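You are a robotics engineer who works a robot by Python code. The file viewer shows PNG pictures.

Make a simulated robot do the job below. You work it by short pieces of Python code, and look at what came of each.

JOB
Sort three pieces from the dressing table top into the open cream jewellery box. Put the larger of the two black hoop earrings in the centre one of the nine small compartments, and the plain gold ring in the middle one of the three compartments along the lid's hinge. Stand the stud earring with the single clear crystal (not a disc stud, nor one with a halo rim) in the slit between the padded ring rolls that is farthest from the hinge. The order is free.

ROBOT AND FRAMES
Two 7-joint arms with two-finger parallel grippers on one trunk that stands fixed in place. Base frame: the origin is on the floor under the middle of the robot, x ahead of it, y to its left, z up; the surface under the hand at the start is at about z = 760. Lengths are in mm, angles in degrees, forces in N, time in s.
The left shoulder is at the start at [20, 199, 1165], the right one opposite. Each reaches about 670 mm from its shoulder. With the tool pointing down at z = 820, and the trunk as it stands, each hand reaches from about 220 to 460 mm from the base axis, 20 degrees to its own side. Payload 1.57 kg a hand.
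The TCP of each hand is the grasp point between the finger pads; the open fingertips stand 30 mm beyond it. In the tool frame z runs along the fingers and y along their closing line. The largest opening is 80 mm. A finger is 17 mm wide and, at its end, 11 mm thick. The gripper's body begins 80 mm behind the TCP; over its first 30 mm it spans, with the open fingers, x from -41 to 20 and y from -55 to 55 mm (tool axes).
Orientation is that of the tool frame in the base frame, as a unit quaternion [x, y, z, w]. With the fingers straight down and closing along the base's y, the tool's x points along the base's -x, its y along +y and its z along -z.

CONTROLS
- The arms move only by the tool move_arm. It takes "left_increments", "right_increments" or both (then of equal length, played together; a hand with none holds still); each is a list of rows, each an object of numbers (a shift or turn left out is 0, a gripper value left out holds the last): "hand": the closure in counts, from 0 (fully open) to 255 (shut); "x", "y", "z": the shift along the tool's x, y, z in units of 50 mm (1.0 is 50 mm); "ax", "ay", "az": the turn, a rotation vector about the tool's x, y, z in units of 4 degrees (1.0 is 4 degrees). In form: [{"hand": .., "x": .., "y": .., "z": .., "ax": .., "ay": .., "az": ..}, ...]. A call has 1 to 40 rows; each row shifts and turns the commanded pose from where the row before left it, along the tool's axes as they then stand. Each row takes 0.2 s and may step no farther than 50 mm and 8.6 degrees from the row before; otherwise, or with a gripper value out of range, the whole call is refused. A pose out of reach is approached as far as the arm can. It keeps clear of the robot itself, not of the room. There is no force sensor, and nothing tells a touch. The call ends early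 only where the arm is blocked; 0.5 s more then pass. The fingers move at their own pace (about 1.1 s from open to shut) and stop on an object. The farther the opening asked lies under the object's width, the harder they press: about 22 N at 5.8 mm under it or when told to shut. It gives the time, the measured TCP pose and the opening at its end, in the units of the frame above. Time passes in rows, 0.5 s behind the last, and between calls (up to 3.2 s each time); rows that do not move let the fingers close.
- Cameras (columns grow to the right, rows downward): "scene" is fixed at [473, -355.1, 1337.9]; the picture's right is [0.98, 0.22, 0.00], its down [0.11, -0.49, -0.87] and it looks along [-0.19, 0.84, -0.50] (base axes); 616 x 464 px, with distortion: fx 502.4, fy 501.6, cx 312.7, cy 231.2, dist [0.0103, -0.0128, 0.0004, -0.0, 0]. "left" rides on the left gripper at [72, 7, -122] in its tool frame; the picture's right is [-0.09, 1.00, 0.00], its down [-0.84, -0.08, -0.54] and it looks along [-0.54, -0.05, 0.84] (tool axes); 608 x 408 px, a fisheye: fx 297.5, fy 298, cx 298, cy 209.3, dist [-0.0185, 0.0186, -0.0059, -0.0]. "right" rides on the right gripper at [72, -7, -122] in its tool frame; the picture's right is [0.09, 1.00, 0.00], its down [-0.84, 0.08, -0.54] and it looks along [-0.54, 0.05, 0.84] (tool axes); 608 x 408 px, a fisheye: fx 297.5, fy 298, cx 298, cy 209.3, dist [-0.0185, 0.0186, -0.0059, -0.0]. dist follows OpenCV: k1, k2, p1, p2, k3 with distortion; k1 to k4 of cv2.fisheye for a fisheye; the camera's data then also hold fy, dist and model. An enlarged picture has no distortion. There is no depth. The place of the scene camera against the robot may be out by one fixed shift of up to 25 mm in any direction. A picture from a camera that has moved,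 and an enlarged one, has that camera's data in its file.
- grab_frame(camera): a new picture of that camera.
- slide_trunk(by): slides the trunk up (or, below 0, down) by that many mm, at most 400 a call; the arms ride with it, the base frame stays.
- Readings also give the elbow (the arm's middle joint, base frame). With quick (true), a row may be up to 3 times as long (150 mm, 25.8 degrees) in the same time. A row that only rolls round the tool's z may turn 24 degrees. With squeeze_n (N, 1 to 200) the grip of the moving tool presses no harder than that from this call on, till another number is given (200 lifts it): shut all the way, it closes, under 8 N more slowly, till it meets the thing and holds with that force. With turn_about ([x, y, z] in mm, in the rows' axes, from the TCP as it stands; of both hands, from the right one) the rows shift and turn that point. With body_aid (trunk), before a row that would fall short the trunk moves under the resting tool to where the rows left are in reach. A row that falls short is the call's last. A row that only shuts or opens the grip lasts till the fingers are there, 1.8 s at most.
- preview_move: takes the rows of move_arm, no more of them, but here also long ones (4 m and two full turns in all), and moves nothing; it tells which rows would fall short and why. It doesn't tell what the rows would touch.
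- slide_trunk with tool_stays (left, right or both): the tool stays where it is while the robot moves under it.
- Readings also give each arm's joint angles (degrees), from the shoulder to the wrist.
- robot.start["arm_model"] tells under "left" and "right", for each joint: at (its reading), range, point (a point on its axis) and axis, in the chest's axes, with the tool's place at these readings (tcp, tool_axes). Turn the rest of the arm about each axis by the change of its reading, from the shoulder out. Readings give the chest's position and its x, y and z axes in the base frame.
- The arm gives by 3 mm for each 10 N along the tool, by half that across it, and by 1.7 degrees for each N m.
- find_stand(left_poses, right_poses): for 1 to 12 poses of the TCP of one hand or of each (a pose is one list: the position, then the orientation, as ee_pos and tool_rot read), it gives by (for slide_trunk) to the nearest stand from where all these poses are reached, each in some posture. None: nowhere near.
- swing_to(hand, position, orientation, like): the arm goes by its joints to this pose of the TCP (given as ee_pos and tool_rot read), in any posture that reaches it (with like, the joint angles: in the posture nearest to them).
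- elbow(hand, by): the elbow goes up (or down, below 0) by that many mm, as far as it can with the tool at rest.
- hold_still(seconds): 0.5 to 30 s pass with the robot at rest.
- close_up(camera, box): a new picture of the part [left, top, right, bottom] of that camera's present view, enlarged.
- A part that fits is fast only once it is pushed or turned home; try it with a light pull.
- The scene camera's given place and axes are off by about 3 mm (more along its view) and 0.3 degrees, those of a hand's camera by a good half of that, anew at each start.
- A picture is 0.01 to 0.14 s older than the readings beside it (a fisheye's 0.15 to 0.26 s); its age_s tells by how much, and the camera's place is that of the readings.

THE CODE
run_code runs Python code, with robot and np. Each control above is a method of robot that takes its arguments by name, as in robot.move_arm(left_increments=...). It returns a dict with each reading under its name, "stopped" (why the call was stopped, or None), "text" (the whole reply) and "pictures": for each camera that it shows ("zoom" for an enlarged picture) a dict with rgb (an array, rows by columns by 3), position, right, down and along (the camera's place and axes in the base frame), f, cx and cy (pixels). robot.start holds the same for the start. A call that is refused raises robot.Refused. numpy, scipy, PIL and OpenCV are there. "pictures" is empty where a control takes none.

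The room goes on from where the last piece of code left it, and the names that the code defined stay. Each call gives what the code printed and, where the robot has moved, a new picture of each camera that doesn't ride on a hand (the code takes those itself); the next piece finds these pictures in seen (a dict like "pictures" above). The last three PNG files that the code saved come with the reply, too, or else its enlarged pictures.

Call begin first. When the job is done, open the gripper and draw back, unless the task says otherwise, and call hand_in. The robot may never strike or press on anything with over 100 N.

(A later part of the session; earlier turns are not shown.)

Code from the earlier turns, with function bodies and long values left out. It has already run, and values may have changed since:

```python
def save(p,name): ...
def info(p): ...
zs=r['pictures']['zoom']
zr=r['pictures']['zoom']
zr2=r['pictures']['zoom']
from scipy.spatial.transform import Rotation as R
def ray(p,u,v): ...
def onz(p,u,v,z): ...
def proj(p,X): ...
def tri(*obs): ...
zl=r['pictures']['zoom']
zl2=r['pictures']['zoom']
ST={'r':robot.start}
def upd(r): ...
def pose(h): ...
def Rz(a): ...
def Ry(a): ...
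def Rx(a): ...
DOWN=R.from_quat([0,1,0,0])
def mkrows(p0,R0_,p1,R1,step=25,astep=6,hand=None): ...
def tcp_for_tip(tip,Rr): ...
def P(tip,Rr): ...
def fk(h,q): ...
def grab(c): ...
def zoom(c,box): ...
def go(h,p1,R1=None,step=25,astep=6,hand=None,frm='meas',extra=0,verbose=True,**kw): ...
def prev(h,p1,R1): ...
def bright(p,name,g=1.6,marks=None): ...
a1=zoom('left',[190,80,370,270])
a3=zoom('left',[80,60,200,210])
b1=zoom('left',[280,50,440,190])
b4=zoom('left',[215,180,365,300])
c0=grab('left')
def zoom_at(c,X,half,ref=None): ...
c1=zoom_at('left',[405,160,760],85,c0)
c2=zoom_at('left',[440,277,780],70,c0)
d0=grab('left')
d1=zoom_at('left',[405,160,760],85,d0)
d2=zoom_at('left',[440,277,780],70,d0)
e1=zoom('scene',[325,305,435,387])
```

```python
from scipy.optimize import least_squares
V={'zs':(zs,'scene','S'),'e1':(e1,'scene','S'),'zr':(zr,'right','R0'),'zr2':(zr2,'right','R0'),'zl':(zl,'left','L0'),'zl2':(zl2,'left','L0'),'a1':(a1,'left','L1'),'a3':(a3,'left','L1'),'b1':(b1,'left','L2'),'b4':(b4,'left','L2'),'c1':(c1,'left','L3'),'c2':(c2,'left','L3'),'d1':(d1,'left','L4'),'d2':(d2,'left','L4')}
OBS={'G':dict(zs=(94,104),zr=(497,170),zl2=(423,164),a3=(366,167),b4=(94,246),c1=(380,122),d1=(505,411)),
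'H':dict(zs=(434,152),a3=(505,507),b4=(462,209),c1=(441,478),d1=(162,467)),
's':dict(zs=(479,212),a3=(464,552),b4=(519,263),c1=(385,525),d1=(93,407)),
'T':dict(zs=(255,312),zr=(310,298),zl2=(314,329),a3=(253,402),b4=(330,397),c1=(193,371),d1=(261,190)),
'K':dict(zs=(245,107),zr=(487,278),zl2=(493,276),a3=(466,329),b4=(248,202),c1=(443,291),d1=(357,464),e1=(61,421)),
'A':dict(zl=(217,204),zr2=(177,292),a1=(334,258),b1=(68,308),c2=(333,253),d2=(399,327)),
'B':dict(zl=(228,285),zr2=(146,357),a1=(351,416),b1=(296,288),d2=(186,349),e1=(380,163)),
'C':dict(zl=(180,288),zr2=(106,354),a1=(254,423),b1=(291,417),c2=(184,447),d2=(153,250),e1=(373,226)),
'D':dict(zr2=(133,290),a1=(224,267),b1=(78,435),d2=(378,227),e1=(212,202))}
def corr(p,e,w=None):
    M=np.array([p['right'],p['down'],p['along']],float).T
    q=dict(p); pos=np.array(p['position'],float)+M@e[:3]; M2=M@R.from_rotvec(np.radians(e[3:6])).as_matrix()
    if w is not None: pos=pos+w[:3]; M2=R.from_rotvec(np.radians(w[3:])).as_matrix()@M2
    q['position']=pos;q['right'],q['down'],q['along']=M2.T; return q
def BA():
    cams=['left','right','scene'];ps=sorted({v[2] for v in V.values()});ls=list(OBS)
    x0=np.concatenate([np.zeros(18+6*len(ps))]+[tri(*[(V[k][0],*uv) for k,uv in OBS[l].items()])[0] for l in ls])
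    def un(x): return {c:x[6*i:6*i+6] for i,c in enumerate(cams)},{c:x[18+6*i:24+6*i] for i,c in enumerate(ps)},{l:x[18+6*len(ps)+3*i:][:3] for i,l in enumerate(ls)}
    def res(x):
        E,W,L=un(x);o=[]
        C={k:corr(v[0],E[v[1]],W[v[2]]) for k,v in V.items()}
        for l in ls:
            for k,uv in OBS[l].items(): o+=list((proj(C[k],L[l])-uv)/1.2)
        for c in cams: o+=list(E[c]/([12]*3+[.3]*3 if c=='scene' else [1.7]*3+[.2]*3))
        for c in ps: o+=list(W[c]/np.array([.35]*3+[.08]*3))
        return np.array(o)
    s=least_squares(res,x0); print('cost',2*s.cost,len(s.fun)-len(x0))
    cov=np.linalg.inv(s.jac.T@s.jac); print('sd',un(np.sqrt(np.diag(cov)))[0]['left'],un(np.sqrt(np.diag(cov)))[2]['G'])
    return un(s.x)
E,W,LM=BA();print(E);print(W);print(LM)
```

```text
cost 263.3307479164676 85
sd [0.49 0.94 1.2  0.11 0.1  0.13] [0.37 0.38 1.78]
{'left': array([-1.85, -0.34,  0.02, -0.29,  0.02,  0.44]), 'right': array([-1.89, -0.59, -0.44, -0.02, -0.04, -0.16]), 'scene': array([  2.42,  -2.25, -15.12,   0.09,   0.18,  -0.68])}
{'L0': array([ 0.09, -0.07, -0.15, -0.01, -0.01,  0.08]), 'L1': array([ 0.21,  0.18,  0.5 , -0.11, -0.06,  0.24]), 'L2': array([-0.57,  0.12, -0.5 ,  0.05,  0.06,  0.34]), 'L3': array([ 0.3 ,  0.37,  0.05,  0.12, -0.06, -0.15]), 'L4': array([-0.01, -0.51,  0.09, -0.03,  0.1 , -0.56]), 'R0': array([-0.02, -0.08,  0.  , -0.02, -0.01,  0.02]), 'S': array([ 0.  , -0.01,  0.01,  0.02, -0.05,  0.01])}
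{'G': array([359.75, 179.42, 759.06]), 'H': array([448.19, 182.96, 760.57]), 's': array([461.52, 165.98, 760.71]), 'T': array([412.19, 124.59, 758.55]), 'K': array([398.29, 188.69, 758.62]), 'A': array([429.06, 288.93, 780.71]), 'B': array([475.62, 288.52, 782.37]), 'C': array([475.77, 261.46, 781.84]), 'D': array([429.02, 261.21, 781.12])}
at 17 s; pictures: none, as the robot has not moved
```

```python
def BA(sp=.7,sr=.3,show=False):
    cams=['left','right','scene'];ps=sorted({v[2] for v in V.values()});ls=list(OBS)
    x0=np.concatenate([np.zeros(18+6*len(ps))]+[tri(*[(V[k][0],*uv) for k,uv in OBS[l].items()])[0] for l in ls])
    def un(x): return {c:x[6*i:6*i+6] for i,c in enumerate(cams)},{c:x[18+6*i:24+6*i] for i,c in enumerate(ps)},{l:x[18+6*len(ps)+3*i:][:3] for i,l in enumerate(ls)}
    def res(x):
        E,W,L=un(x);o=[]
        C={k:corr(v[0],E[v[1]],W[v[2]]) for k,v in V.items()}
        for l in ls:
            for k,uv in OBS[l].items(): o+=list((proj(C[k],L[l])-uv)/1.0)
        for c in cams: o+=list(E[c]/([12]*3+[.3]*3 if c=='scene' else [1.7]*3+[.2]*3))
        for c in ps: o+=list(W[c]/np.array([sp]*3+[sr]*3))
        return np.array(o)
    s=least_squares(res,x0); print('cost',2*s.cost,len(s.fun)-len(x0))
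    E,W,L=un(s.x);C={k:corr(v[0],E[v[1]],W[v[2]]) for k,v in V.items()}
    if show:
        for l in ls: print(l,{k:(proj(C[k],L[l])-uv).round(1).tolist() for k,uv in OBS[l].items()})
    return E,W,L,C
E,W,LM,CV=BA(show=True);print(E);print(W);print(LM)
for k in ('a1','b1','c1','d1'): print(k,V[k][0]['position'],np.array(V[k][0]['right']).tolist())
```

```text
cost 88.04598258536383 85
G {'zs': [-0.4, 0.7], 'zr': [-0.9, 0.7], 'zl2': [0.4, -0.3], 'a3': [-0.3, -0.1], 'b4': [-0.6, 0.5], 'c1': [1.1, 0.6], 'd1': [0.4, 0.2]}
H {'zs': [-0.1, 0.1], 'a3': [0.5, 0.2], 'b4': [0.4, 0.3], 'c1': [-0.4, -0.1], 'd1': [0.6, 0.2]}
s {'zs': [-0.2, 0.2], 'a3': [0.7, 0.1], 'b4': [0.6, 0.3], 'c1': [-0.8, 0.3], 'd1': [0.9, 0.4]}
T {'zs': [0.1, -0.4], 'zr': [-0.2, -0.4], 'zl2': [1.0, 1.1], 'a3': [-0.1, -0.4], 'b4': [0.9, 0.2], 'c1': [0.2, -0.5], 'd1': [0.6, -0.7]}
K {'zs': [0.4, -0.6], 'zr': [0.5, -0.4], 'zl2': [-0.1, -0.7], 'a3': [-1.1, -0.0], 'b4': [0.0, -1.0], 'c1': [-0.4, 0.4], 'd1': [-0.3, 0.0], 'e1': [0.2, 0.3]}
A {'zl': [-2.3, -0.4], 'zr2': [0.1, 0.3], 'a1': [-0.5, -0.2], 'b1': [-0.1, -0.9], 'c2': [0.8, 0.1], 'd2': [-0.6, -0.3]}
B {'zl': [2.2, -0.5], 'zr2': [0.4, 0.7], 'a1': [-0.1, 0.1], 'b1': [-0.4, 0.7], 'd2': [-0.1, -0.3], 'e1': [0.4, -0.1]}
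C {'zl': [-2.1, 0.6], 'zr2': [-0.5, 0.3], 'a1': [0.9, 0.1], 'b1': [-0.8, -0.5], 'c2': [-0.7, -0.8], 'd2': [-0.6, 0.8], 'e1': [0.3, -0.0]}
D {'zr2': [0.7, -1.2], 'a1': [0.4, 0.5], 'b1': [0.1, 0.2], 'd2': [-0.5, -0.2], 'e1': [-0.7, -0.0]}
{'left': array([-1.24, -0.04,  0.18, -0.06, -0.07,  0.18]), 'right': array([-1.54, -0.53, -0.26,  0.  , -0.05, -0.07]), 'scene': array([  4.34,  -4.05, -17.14,  -0.02,   0.08,  -0.17])}
{'L0': array([ 0.08, -0.35, -0.41, -0.04, -0.03,  0.27]), 'L1': array([ 0.14,  0.16,  0.68, -0.15, -0.  ,  0.48]), 'L2': array([-0.49,  0.5 ,  0.02, -0.05,  0.22,  0.66]), 'L3': array([ 0.53,  0.26, -0.36,  0.16, -0.13, -0.51]), 'L4': array([-0.21, -0.26,  0.04, -0.07,  0.33, -1.32]), 'R0': array([-0.07, -0.27, -0.01, -0.18, -0.02,  0.08]), 'S': array([ 0.02, -0.04,  0.04,  0.02, -0.19,  0.02])}
{'G': array([359.73, 178.88, 758.73]), 'H': array([448.64, 182.43, 758.93]), 's': array([462.07, 165.37, 758.95]), 'T': array([412.33, 123.92, 757.61]), 'K': array([398.42, 188.16, 757.64]), 'A': array([429.39, 288.88, 779.02]), 'B': array([476.46, 288.75, 779.86]), 'C': array([476.65, 261.41, 779.6 ]), 'D': array([429.4 , 261.05, 779.52])}
a1 [347.1 305.6 983.6] [0.092, 0.9958, 0.0008]
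b1 [434.5 335.2 980.7] [0.9956, -0.0936, 0.0009]
c1 [325.5 197.7 973.1] [0.0887, 0.9961, -0.0049]
d1 [392.7 117.3 972.8] [-0.9955, 0.0939, -0.0028]
at 17 s; pictures: none, as the robot has not moved
```

```python
def tool_cam(p,h='left'):
    pp,Rr=pose(h); q=dict(p)
    q['position']=Rr.inv().apply(np.array(p['position'])-pp)
    for k in ('right','down','along'): q[k]=Rr.inv().apply(np.array(p[k],float))
    return q
r=go('left',[360,179,830],Rz(90)*DOWN,hand=150,extra=4)
r=go('left',[360,179,830],Rz(90)*DOWN,hand=150)
f0=grab('left')
f1=zoom('left',[250,110,355,215])
g=ST['r']['left_finger_gap']
ft=corr(tool_cam(f1),E['left'])
print(info(ft))
bright(ft,'z.png',marks=[[sx*8.5,sy*g/2,30] for sx in (1,-1) for sy in (1,-1)])
bright(f0,'left.png')
bright(zoom('scene',[270,330,373,408]),'z3.png',2)
```

```text
left t 18.0 pos [359.2 179.3 829.7] err [-0.8  0.3 -0.3] roterr [0.08 0.08 0.  ] gap 32.8 stopped None q [72.8, 40.9, -66.8, 98.5, 78.7, -103.2, 143.6] chest [-0.1, -0.6, 1044.7]
left t 18.5 pos [360.5 177.8 830.8] err [ 0.5 -1.2  0.8] roterr [0.08 0.08 0.  ] gap 32.8 stopped None q [72.9, 40.6, -66.8, 98.0, 78.6, -103.3, 143.4] chest [-0.0, -0.6, 1044.7]
{'position': array([  72.38,    6.63, -121.62]), 'right': array([-0.1,  1. , -0. ]), 'down': array([-0.84, -0.08, -0.54]), 'along': array([-0.54, -0.05,  0.84]), 'f': 1637.6, 'cx': 277.1, 'cy': 576.0, 'age_s': 0.16, 'rgb': (608, 608, 3)}
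at 18 s; pictures: scene, z.png, left.png, z3.png
```

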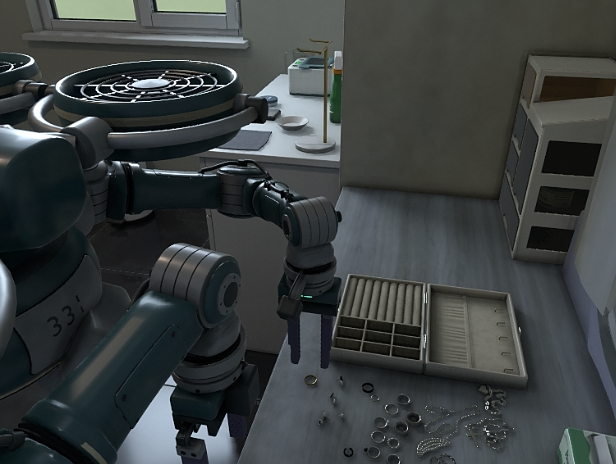

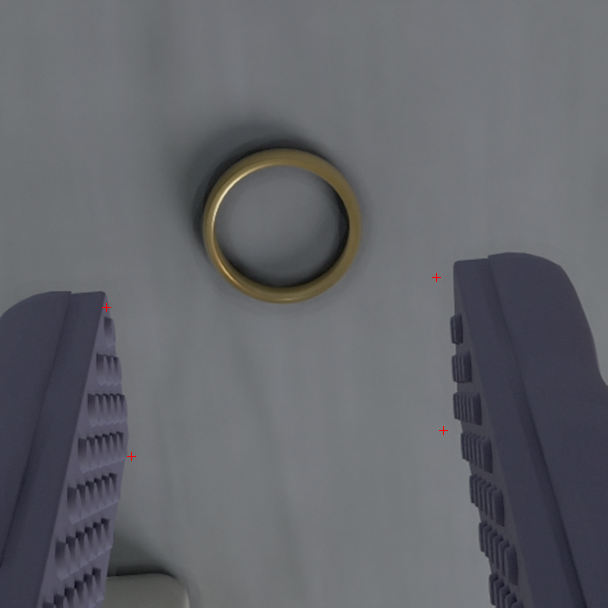

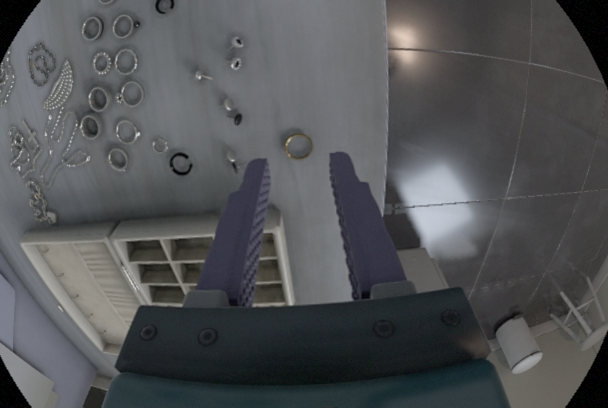

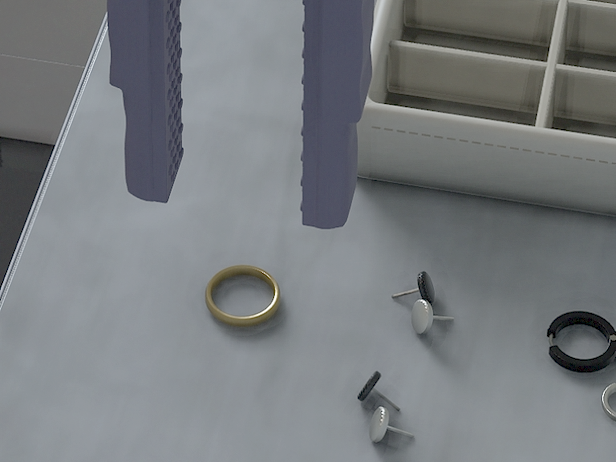

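```python
SC=lambda p: corr(p,E['scene'],W['S'])
LC=lambda p: corr(p,E['left'])
RC=lambda p: corr(p,E['right'])
s1=SC(zoom('scene',[270,330,373,408]))
pp,Rr=pose('left')
for a,b in [((454,262),(166,202)),((105,292),(303,225)),((282,226),(244,295))]:
    X,e=tri((LC(f1),*a),(s1,*b)); print(X,e,Rr.inv().apply(X-pp))
print(onz(LC(f1),282,226,758.8), np.linalg.norm(onz(LC(f1),203,232,758.8)-onz(LC(f1),361,220,758.8)))
print('hoop dia',np.linalg.norm(onz(CV['d1'],125,468,759)-onz(CV['d1'],199,466,759)))
for z in (28,29,30,31,32):
    o=[]
    for a in [(454,262),(105,292)]:
        oo,d=ray(ft,*a); o.append(oo+d*(z-oo[2])/d[2])
    print(z,o)
R1=grab('right');bright(R1,'right.png')
```

```text
[341.9 169.5 797. ] [0.0, 0.0] [ 8.35 18.55 33.81]
[377.4 169.3 797.1] [0.1, 0.1] [  8.55 -16.95  33.66]
[360.1 178.6 758.8] [0.2, 0.2] [-0.7  0.3 72. ]
[359.94 178.54 758.8 ] 19.591935035399626
hoop dia 19.3047926585967
28 [array([10.72, 18.08, 28.  ]), array([ 10.91, -16.  ,  28.  ])]
29 [array([10.31, 18.16, 29.  ]), array([ 10.49, -16.15,  29.  ])]
30 [array([ 9.9 , 18.23, 30.  ]), array([ 10.08, -16.3 ,  30.  ])]
31 [array([ 9.49, 18.31, 31.  ]), array([  9.67, -16.45,  31.  ])]
32 [array([ 9.07, 18.39, 32.  ]), array([  9.26, -16.6 ,  32.  ])]
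at 18 s; pictures: right.png
```

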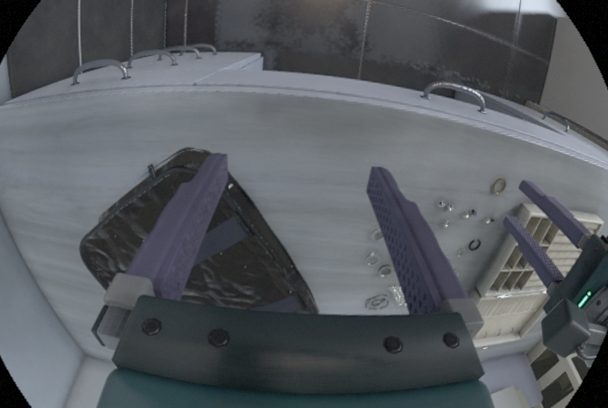

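```python
def settle(t=0.5): return upd(robot.hold_still(seconds=t))
def rel(h,d,rot=None,hand=None,step=10,astep=4,extra=1,**kw):
    p0,R0_=pose(h); R1=R0_ if rot is None else rot*R0_
    rows=mkrows(p0,R0_,p0+np.array(d,float),R1,step,astep,hand)+[{} for _ in range(extra)]
    r=upd(robot.move_arm(**{h+'_increments':rows},**kw)); p,Rr=pose(h)
    print(h,'t',r['time_s'],'pos',p,'moved',p-p0,'rot',Rr.as_quat().round(3).tolist(),'gap',r[h+'_finger_gap'],'stopped',r['stopped'])
    return r
r=settle(); print(r['left_ee_pos'])
r=rel('left',[0.3,0.6,797-pose('left')[0][2]])
r=settle(); print(r['left_ee_pos'])
f2=LC(zoom('left',[250,110,355,215])); bright(f2,'z.png')
s2=SC(zoom('scene',[270,330,373,408])); bright(s2,'z2.png',2)
```

```text
[360.5, 177.8, 830.8]
left t 20.1 pos [361.9 177.6 796.2] moved [  1.4  -0.2 -34.6] rot [-0.707, 0.707, 0.001, 0.0] gap 32.8 stopped None
[361.9, 177.5, 796.4]
at 21 s; pictures: scene, z.png, z2.png
```

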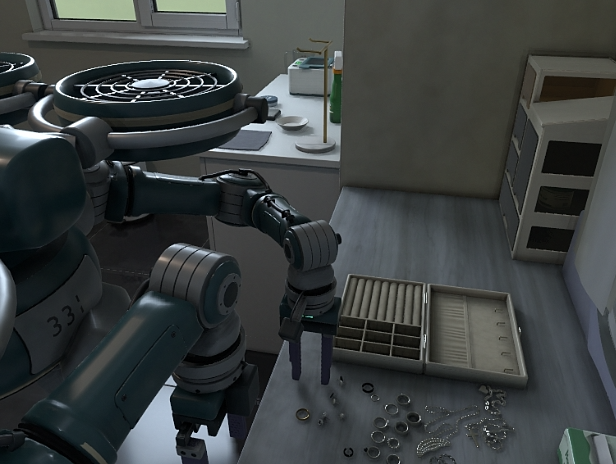

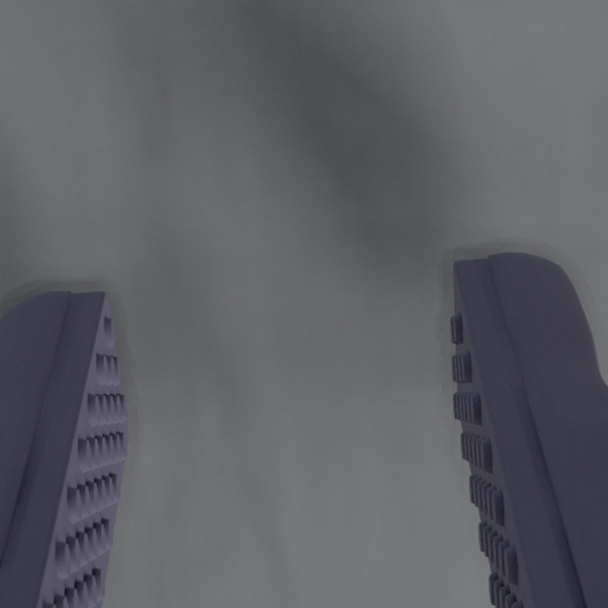

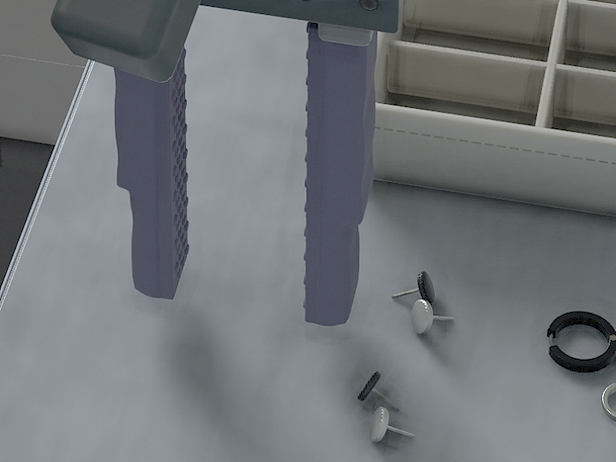

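```python
r=rel('left',[0,0,35]); r=settle(1.0)
g0=grab('left'); bright(g0,'left.png')
s3=SC(zoom('scene',[270,366,373,444])); bright(s3,'z2.png',2)
print(onz(SC(seen['scene']),303,415,758.8))
```

```text
left t 21.9 pos [360.9 178.6 831. ] moved [-1.   1.1 34.6] rot [-0.707, 0.707, 0.0, -0.001] gap 32.8 stopped None
[364.1  111.33 758.8 ]
at 23 s; pictures: scene, left.png, z2.png
```

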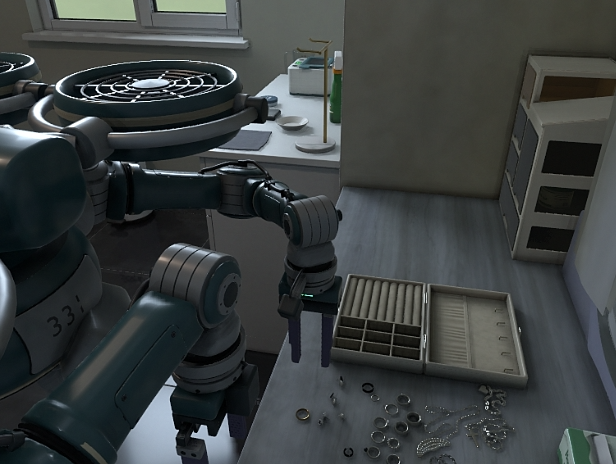

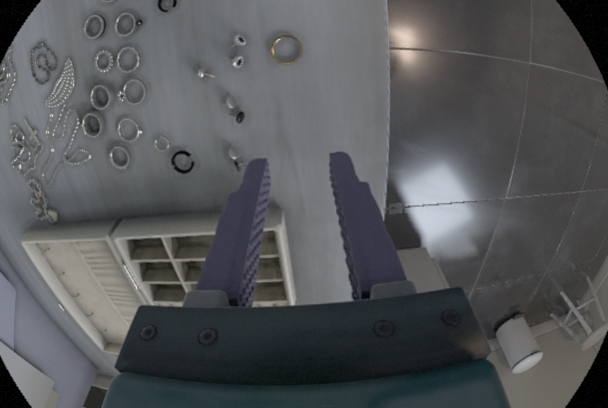

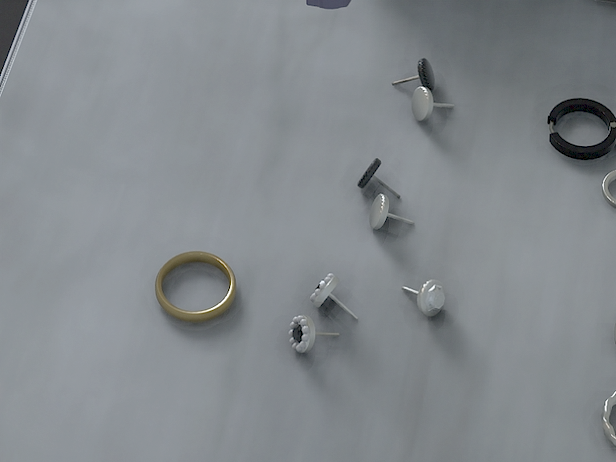

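```python
G=onz(s3,196,286,758.8);print(G,'halo heads',onz(s3,324,290,762),onz(s3,302,334,762))
r=go('left',[G[0],G[1],830],DOWN); r=settle()
r=go('left',[G[0],G[1],812],DOWN); r=settle()
def tipview(name='z.png',box=(250,110,355,215),marks=None):
    p=LC(zoom('left',box)); bright(p,name,marks=marks); return p
f3=tipview()
bright(grab('left'),'left.png')
```

```text
[363.27 112.41 758.8 ] halo heads [394.25 115.48 762.  ] [391.67 101.82 762.  ]
left t 26.7 pos [363.5 113.2 832.6] err [0.23 0.79 2.6 ] roterr [-0.34 -0.23 -0.11] gap 32.8 stopped None q [76.7, 29.1, -72.3, 93.7, 78.9, -101.2, 61.5] chest [-1.1, 0.4, 1046.4]
left t 27.9 pos [362.7 113.6 813.6] err [-0.57  1.19  1.6 ] roterr [ 0.23  0.   -0.11] gap 32.8 stopped None q [74.3, 28.9, -73.7, 93.3, 76.6, -99.2, 61.3] chest [-1.0, 0.5, 1046.4]
at 28 s; pictures: scene, z.png, left.png
```

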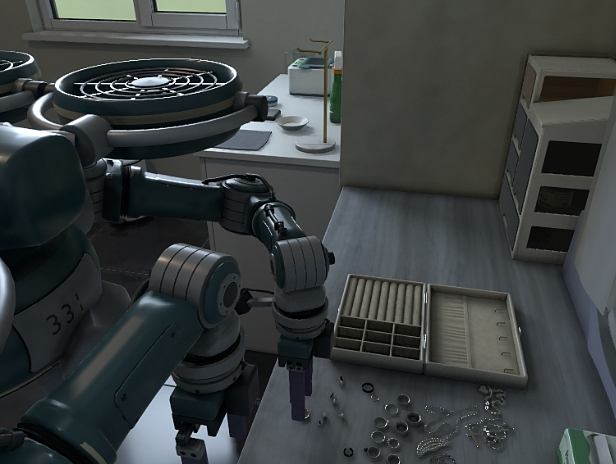

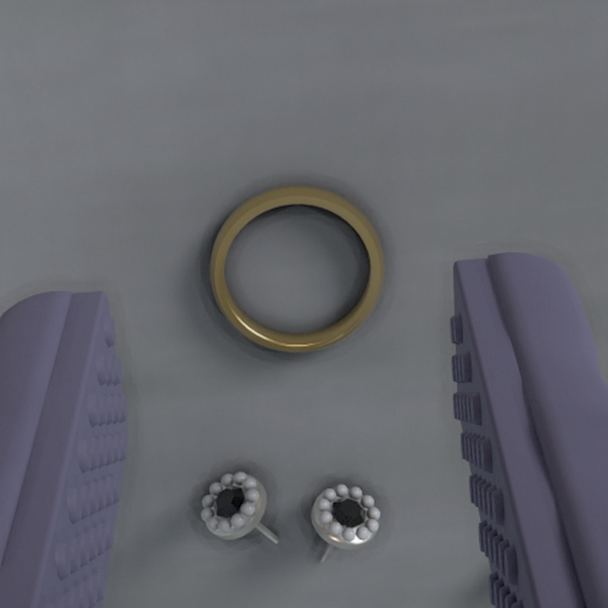

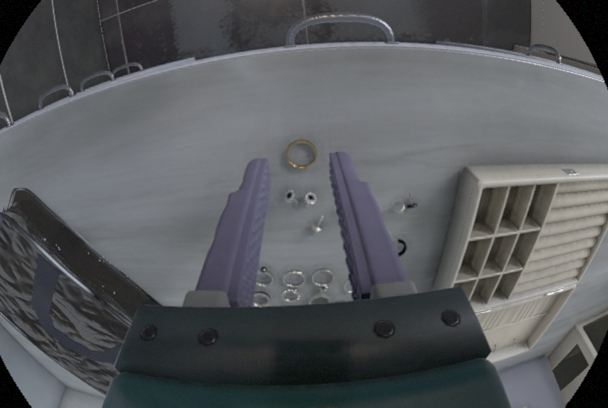

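```python
TIP=np.array([0,0.8,33.7])
def tipw(h='left'):
    p,Rr=pose(h); return p+Rr.apply(TIP)
G=onz(f3,297,269,758.8);print(G,tipw(), np.linalg.norm(onz(f3,210,272,758.8)-onz(f3,384,265,758.8)))
d=G-tipw(); d[2]=761.5-tipw()[2]
r=rel('left',d,step=6); r=settle()
print(tipw())
f4=tipview(marks=[G])
s4=SC(zoom('scene',[260,366,363,444])); bright(s4,'z2.png',2)
```

```text
[361.74 113.32 758.8 ] [362.67 114.37 780.  ] 19.74045166900231
left t 29.8 pos [362.7 111.2 794.3] moved [  0.1  -2.3 -19.4] rot [0.001, 1.0, 0.001, 0.0] gap 32.8 stopped None
[362.97 111.97 760.9 ]
at 30 s; pictures: scene, z.png, z2.png
```

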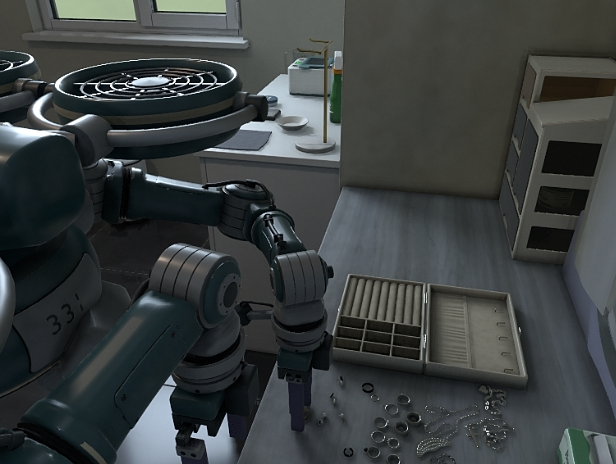

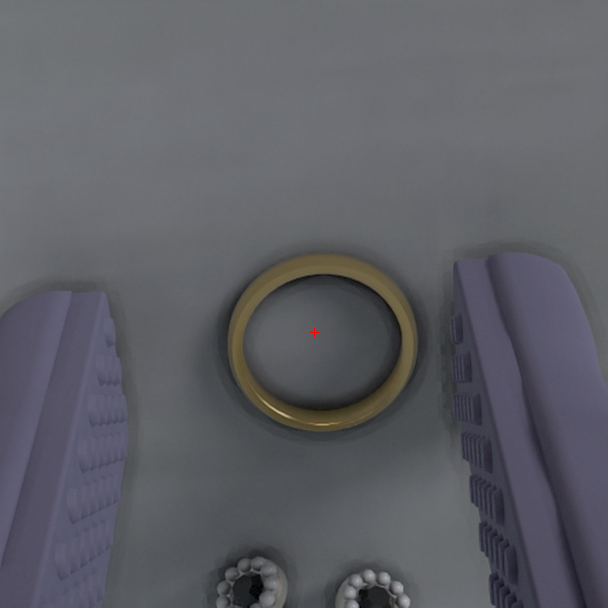

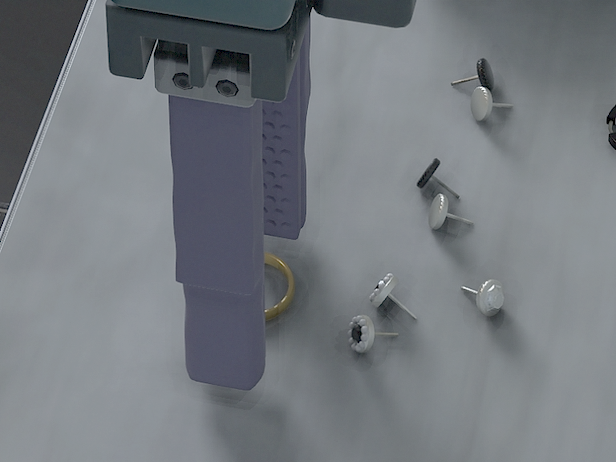

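```python
G=onz(f4,323,343,758.8);print(G,tipw())
d=G-tipw(); d[2]=-1
r=rel('left',d); r=settle(); print(tipw())
for i in range(4):
    r=rel('left',[0,0,-1],extra=3); print(tipw())
f5=tipview(marks=[G])
s5=SC(zoom('scene',[260,366,363,444])); bright(s5,'z2.png',2)
```

```text
[363.03 114.13 758.8 ] [362.97 111.97 760.9 ]
left t 30.9 pos [361.9 113.9 791.8] moved [-1.   2.8 -2.8] rot [0.001, 1.0, 0.001, 0.001] gap 32.8 stopped None
[361.97 114.67 758.  ]
left t 32.2 pos [362.6 112.5 791.6] moved [ 0.7 -1.3 -0.1] rot [0.001, 1.0, 0.001, 0.001] gap 32.8 stopped None
[362.67 113.37 757.9 ]
left t 33.1 pos [362.9 113.7 790.2] moved [ 0.3  1.2 -1.4] rot [0.001, 1.0, 0.001, 0.001] gap 32.8 stopped None
[362.97 114.57 756.5 ]
left t 34.0 pos [362.5 113.5 790.3] moved [-0.4 -0.2  0.1] rot [0.001, 1.0, 0.001, 0.0] gap 33.0 stopped None
[362.5  114.37 756.6 ]
left t 34.9 pos [362.5 113.6 790.3] moved [0.  0.1 0. ] rot [0.001, 1.0, 0.0, 0.001] gap 33.0 stopped None
[362.57 114.4  756.6 ]
at 35 s; pictures: scene, z.png, z2.png
```

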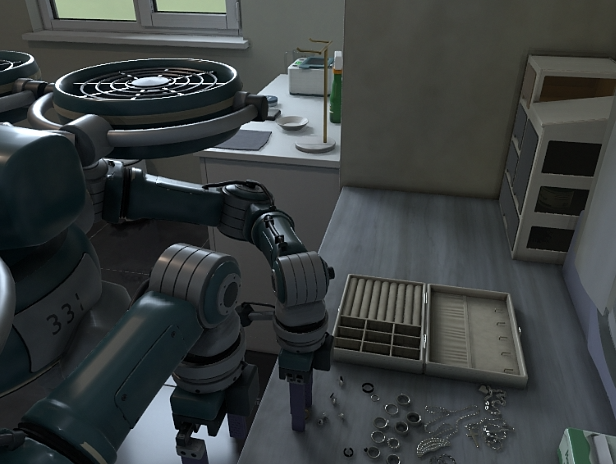

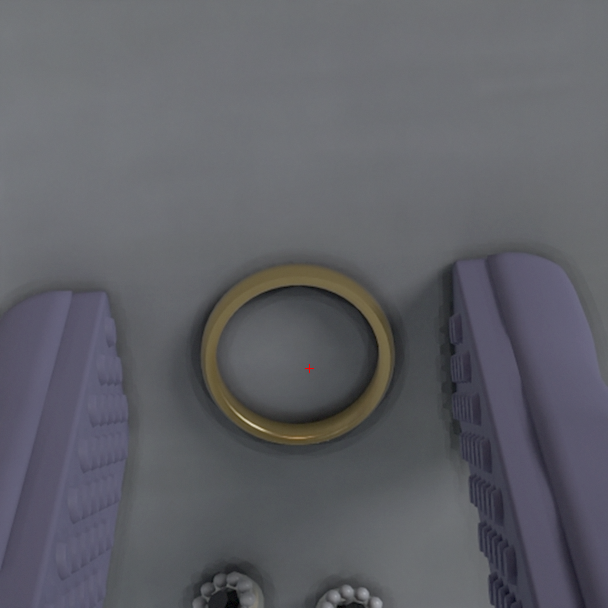

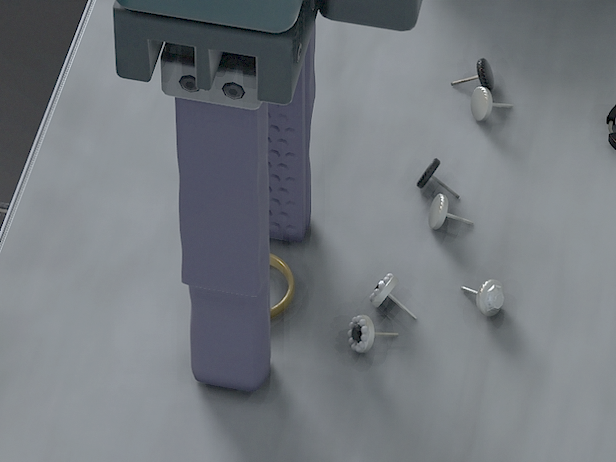

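```python
r=rel('left',[0,0,1.5],extra=3)
if pose('left')[0][2]>791.0: r=rel('left',[0,0,790.5-pose('left')[0][2]],extra=3)
r=upd(robot.move_arm(left_increments=[{'hand':255}]+[{}]*5,squeeze_n=10)); print(r['left_ee_pos'],r['left_finger_gap'])
f6=tipview()
```

```text
left t 35.8 pos [362.6 114.1 789.6] moved [ 0.1  0.5 -0.7] rot [0.001, 1.0, 0.001, 0.002] gap 33.2 stopped None
[362.6, 114.2, 789.6] 19.2
at 38 s; pictures: scene, z.png
```

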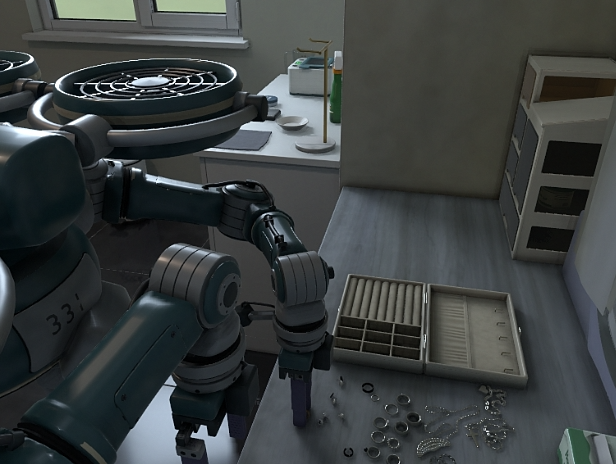

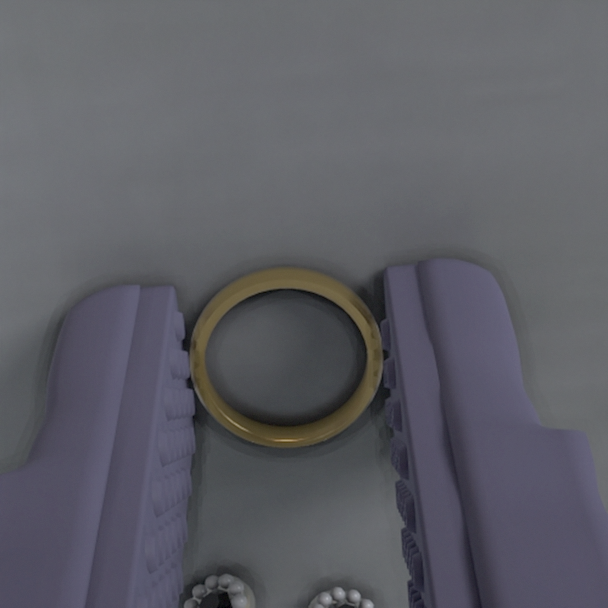

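```python
r=rel('left',[0,0,12],step=4,extra=2)
r=rel('left',[0,0,38],step=10); r=settle()
f7=tipview()
for t in (8,10,12):
    Rr=Ry(-t)*Rz(90)*DOWN
    print(t);prev('left',np.array([498,275,778])-Rr.apply(TIP),Rr)
```

```text
left t 39.5 pos [362.6 113.9 801.6] moved [ 0.  -0.3 12. ] rot [-0.001, 1.0, 0.001, 0.0] gap 19.2 stopped None
left t 40.7 pos [363.3 114.2 840.3] moved [ 0.7  0.3 38.7] rot [-0.001, 1.0, 0.001, 0.0] gap 19.2 stopped None
8
every row is in reach
10
every row is in reach
12
every row is in reach
at 41 s; pictures: scene, z.png
```

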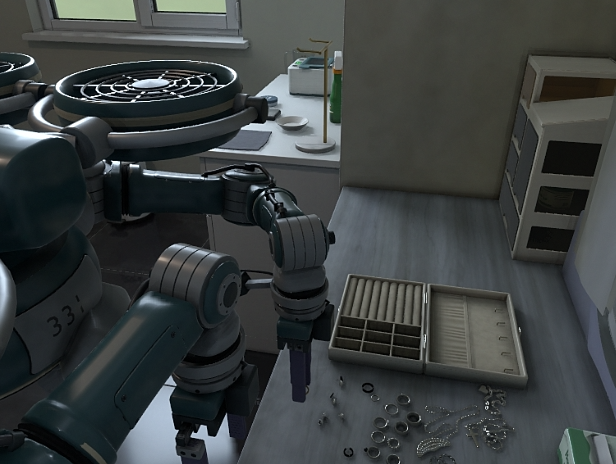

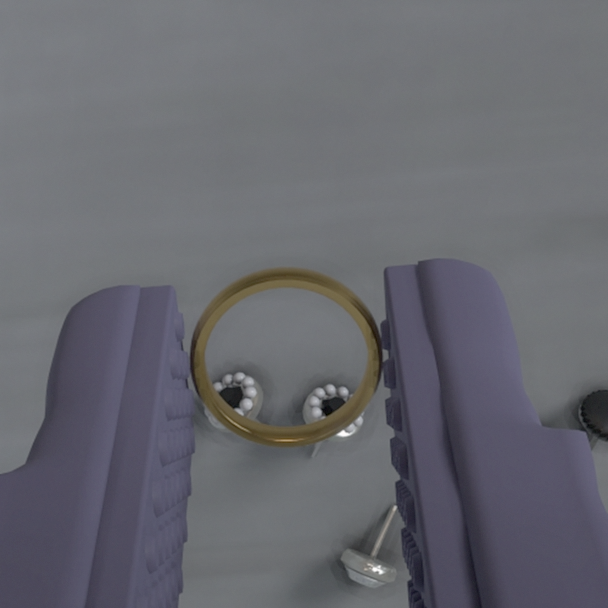

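```python
Rr=Ry(-8)*Rz(-90)*DOWN
prev('left',np.array([499,275,778])-Rr.apply(TIP),Rr)
def gotip(pt,Rr,**kw): return go('left',np.array(pt,float)-Rr.apply(TIP),Rr,**kw)
r=gotip([430,220,815],Ry(-8)*Rz(-45)*DOWN,step=20,astep=5)
r=gotip([497,275,803],Rr,step=15,astep=5); r=settle(1)
print(tipw())
h1=tipview(box=(220,70,390,240),marks=[LM[k] for k in 'ABCD'])
s6=SC(zoom('scene',[355,290,458,368])); bright(s6,'z2.png',2)
```

```text
every row is in reach
left t 43.6 pos [424.9 217.  847.3] err [ 0.15 -2.43 -0.99] roterr [ 0.12 -0.12 -0.05] gap 19.2 stopped None q [80.9, 42.0, -73.0, 84.5, 76.8, -94.1, -4.9] chest [0.5, 0.1, 1043.9]
left t 45.8 pos [489.9 276.6 834.9] err [-1.62  1.6  -1.36] roterr [-0.26  0.3   0.23] gap 19.2 stopped None q [84.6, 29.6, -74.7, 42.1, 76.2, -87.3, -78.6] chest [0.5, 0.1, 1043.9]
[495.02 276.47 801.6 ]
at 47 s; pictures: scene, z.png, z2.png
```

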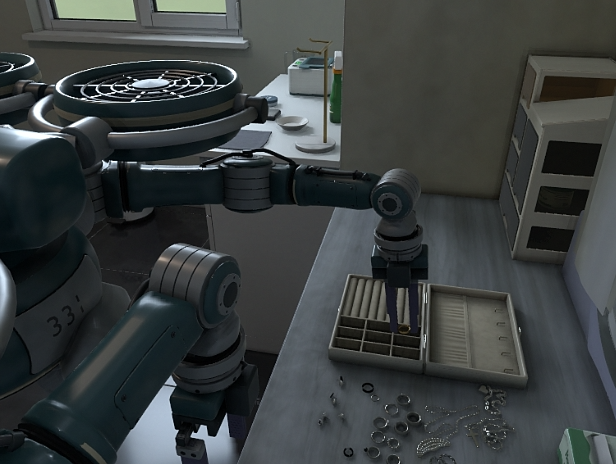

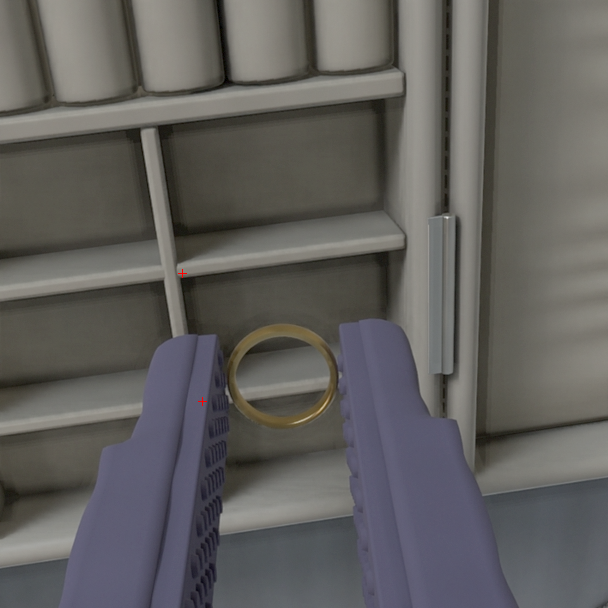

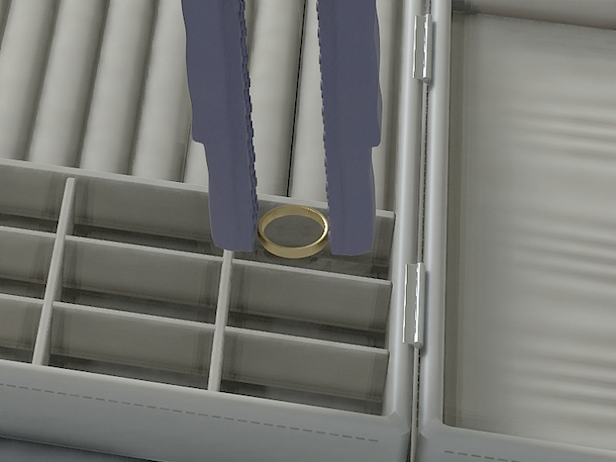

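```python
def shift(p,d):
    q=dict(p); q['position']=np.array(p['position'])+d; return q
dB=LM['B']-onz(h1,170,273,LM['B'][2]); print(dB)
h1s=shift(h1,dB)
print('div end',onz(h1s,403,240,779.8),onz(s6,390,285,779.8),onz(s6,387,351,779.8),'B,C scene',onz(s6,226,259,779.8),onz(s6,219,326,779.8))
print('ring',tri((h1s,283,375),(s6,293,231)))
print('tips',tri((h1s,190,336),(s6,222,207)))
print('tipw',tipw()+dB)
```

```text
[ 2.21 -0.23  0.  ]
div end [521.44 288.96 779.8 ] [521.64 288.59 779.8 ] [521.76 261.77 779.8 ] B,C scene [475.96 289.14 779.8 ] [476.29 261.38 779.8 ]
ring (array([493.3, 276.2, 804.5]), [0.2, 0.2])
tips (array([475.9, 284.8, 802. ]), [2.6, 2.6])
tipw [497.23 276.24 801.6 ]
at 47 s; pictures: none, as the robot has not moved
```

```python
print(info(tool_cam(h1)),ST['r']['left_ee_pos'],ST['r']['left_tool_rot'])
print(proj(h1,tipw()))
tc=tool_cam(h1); o,d=ray(tc,283,375); print(o+d*(32-o[2])/d[2])
h2=LC(zoom('left',(250,110,355,215)));tc=tool_cam(h2); o,d=ray(tc,287,357); print(o+d*(32-o[2])/d[2]); bright(h2,'z.png',marks=[tipw()])
print(info(h2))
```

```text
{'position': array([  71.9 ,    2.87, -121.56]), 'right': array([-0.1,  1. , -0. ]), 'down': array([-0.83, -0.08, -0.55]), 'along': array([-0.54, -0.05,  0.84]), 'f': 950.3, 'cx': 277.1, 'cy': 502.9, 'age_s': 0.18, 'rgb': (608, 608, 3)} [489.8, 276.5, 834.9] [0.704, 0.707, 0.046, 0.047]
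[301.45 365.11]
[-0.8  -2.61 32.  ]
[-0.95 -2.65 32.  ]
{'position': array([476.39, 348.55, 955.66]), 'right': array([ 0.99, -0.09,  0.13]), 'down': array([-0.15, -0.83,  0.53]), 'along': array([ 0.06, -0.54, -0.84]), 'f': 1637.6, 'cx': 277.1, 'cy': 576.0, 'age_s': 0.18, 'rgb': (608, 608, 3)}
at 47 s; pictures: z.png
```

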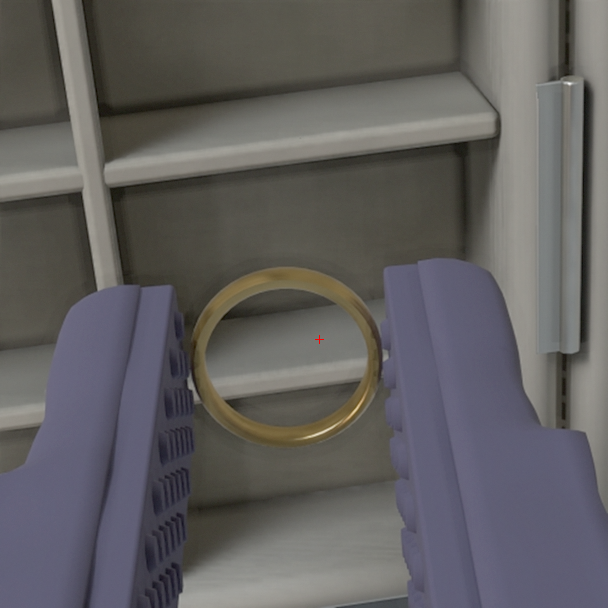

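```python
for i in range(3):
    r=settle(1); p=LC(zoom('left',(250,110,355,215))); print(r['left_ee_pos'],r['left_tool_rot'],r['left_joint angles'],r['chest position'],p['position'],tool_cam(p)['position'], fk('left',r['left_joint angles'])[0]+r['chest position'])
bright(p,'z.png')
```

```text
[489.8, 276.4, 835.0] [0.704, 0.707, 0.046, 0.047] [84.6, 29.7, -74.7, 42.3, 76.2, -87.3, -78.4] [0.5, 0.1, 1043.9] [476.39 348.55 955.66] [  72.      2.86 -121.46] [489.99 276.09 835.3 ]
[489.8, 276.4, 835.0] [0.704, 0.707, 0.046, 0.047] [84.6, 29.7, -74.7, 42.3, 76.2, -87.3, -78.4] [0.5, 0.1, 1043.9] [476.39 348.55 955.66] [  72.      2.86 -121.46] [489.99 276.09 835.3 ]
[489.8, 276.4, 835.0] [0.704, 0.707, 0.046, 0.047] [84.6, 29.7, -74.7, 42.3, 76.2, -87.3, -78.4] [0.5, 0.1, 1043.9] [476.39 348.55 955.66] [  72.      2.86 -121.46] [489.99 276.09 835.3 ]
at 50 s; pictures: scene, z.png
```

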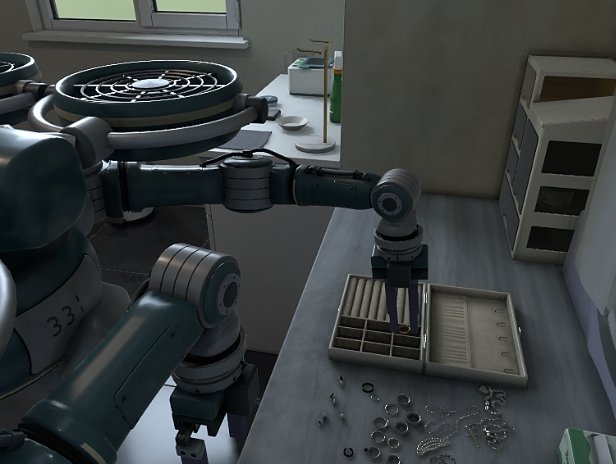

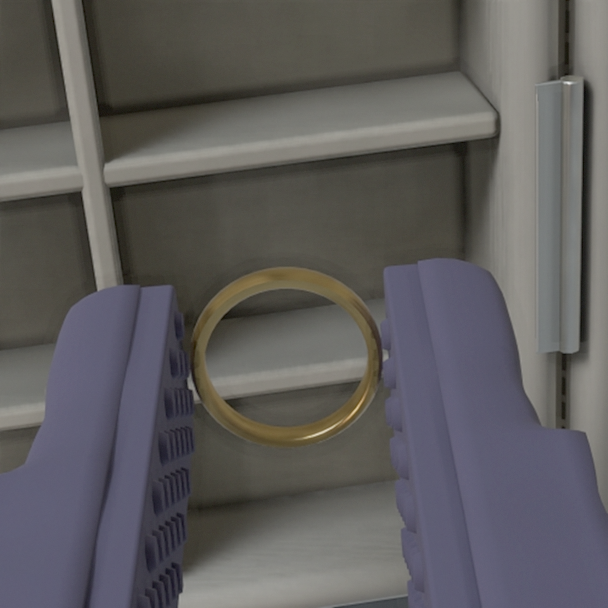

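```python
Rr=Ry(-25)*Rz(-90)*DOWN
prev('left',np.array([506,275,795])-Rr.apply(TIP),Rr)
r=gotip([506.5,275.3,793],Rr,step=6,astep=3); r=settle(1)
print(tipw())
h1=tipview(box=(220,70,390,240),marks=[LM[k] for k in 'ABCD'])
s6=SC(zoom('scene',[355,290,458,368])); bright(s6,'z2.png',2)
print(tool_cam(h1)['position'])
```

```text
every row is in reach
left t 51.4 pos [490.2 275.6 823. ] err [-1.33  0.3  -0.2 ] roterr [-0.33  0.01  0.01] gap 19.3 stopped None q [74.5, 47.6, -73.7, 77.5, 66.9, -70.2, -59.8] chest [-0.1, 0.0, 1049.7]
[505.46 275.36 792.99]
[  72.51    5.79 -122.95]
at 52 s; pictures: scene, z.png, z2.png
```

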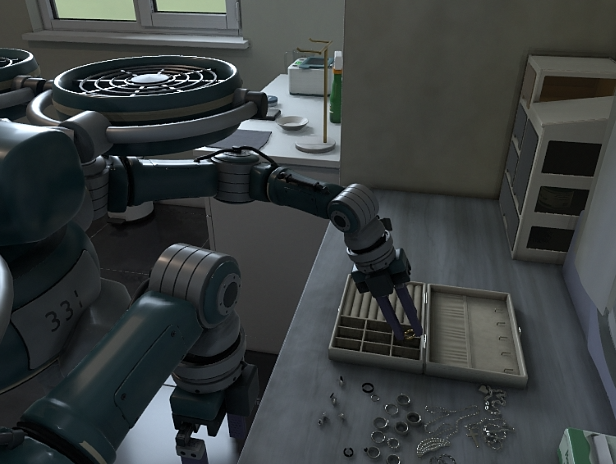

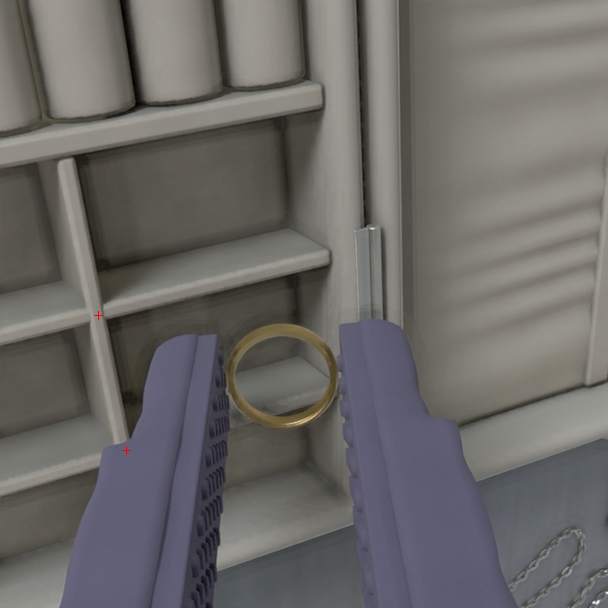

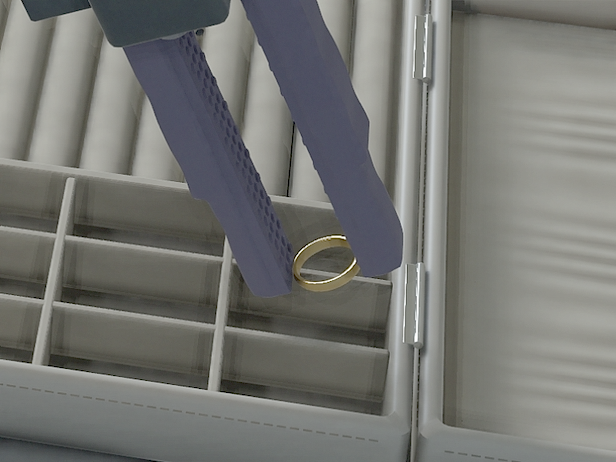

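```python
dB=LM['B']-onz(h1,97,315,LM['B'][2]); print(dB)
X,e=tri((shift(h1,dB),283,375),(s6,327,263)); print(X,e)
r=rel('left',np.array([505.5,275.1,784.5])-X,step=4,extra=2); r=settle()
h1=tipview(box=(220,70,390,240),marks=[LM[k] for k in 'ABCD'])
s6=SC(zoom('scene',[355,290,458,368])); bright(s6,'z2.png',2)
```

```text
[0.12 0.04 0.  ]
[503.5 275.7 795.5] [0.2, 0.2]
left t 53.5 pos [493.9 275.3 812.1] moved [  3.4  -0.3 -11.1] rot [0.689, 0.692, 0.15, 0.156] gap 19.3 stopped None
at 54 s; pictures: scene, z.png, z2.png
```

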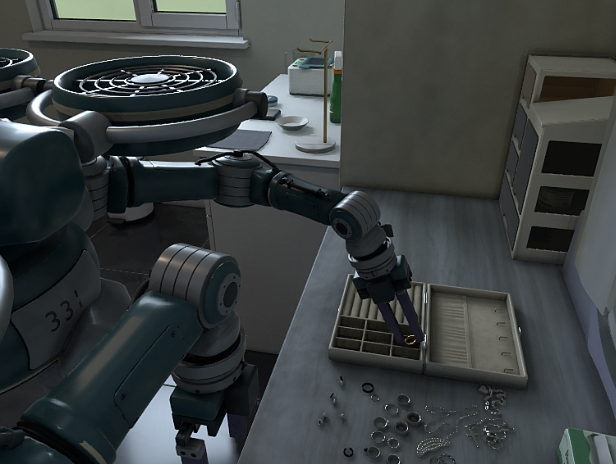

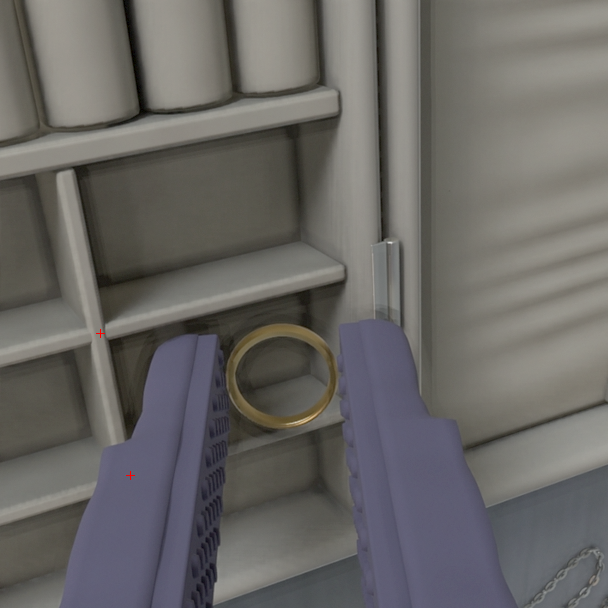

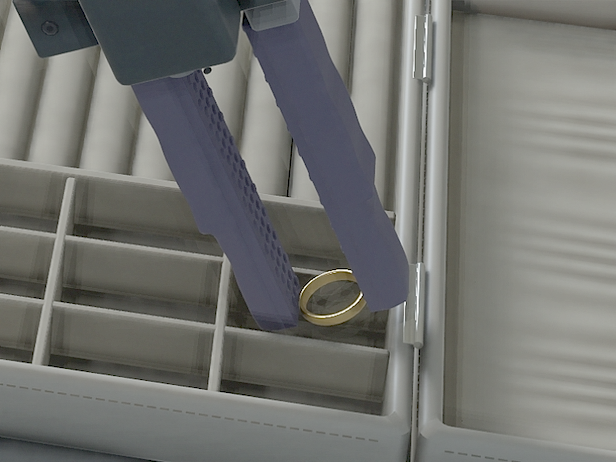

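```python
dB=LM['B']-onz(h1,98,333,LM['B'][2]); print(dB)
X,e=tri((shift(h1,dB),282,376),(s6,333,297)); print(X,e)
r=rel('left',np.array([505.5,275.1,780])-X,step=2,extra=2)
s6=SC(zoom('scene',[355,290,458,368])); bright(s6,'z2.png',2)
r=upd(robot.move_arm(left_increments=[{'hand':181}]+[{}]*4)); print(r['left_ee_pos'],r['left_finger_gap'])
h1=tipview(box=(220,70,390,240))
s7=SC(zoom('scene',[355,290,458,368])); bright(s7,'z3.png',2)
```

```text
[ 0.26 -0.13  0.  ]
[506.  274.5 784.7] [0.1, 0.1]
left t 55.0 pos [492.5 275.3 809.3] moved [-1.5 -0.1 -3. ] rot [0.689, 0.692, 0.15, 0.156] gap 19.3 stopped None
[492.2, 275.3, 809.2] 23.0
at 57 s; pictures: scene, z2.png, z.png, z3.png
```

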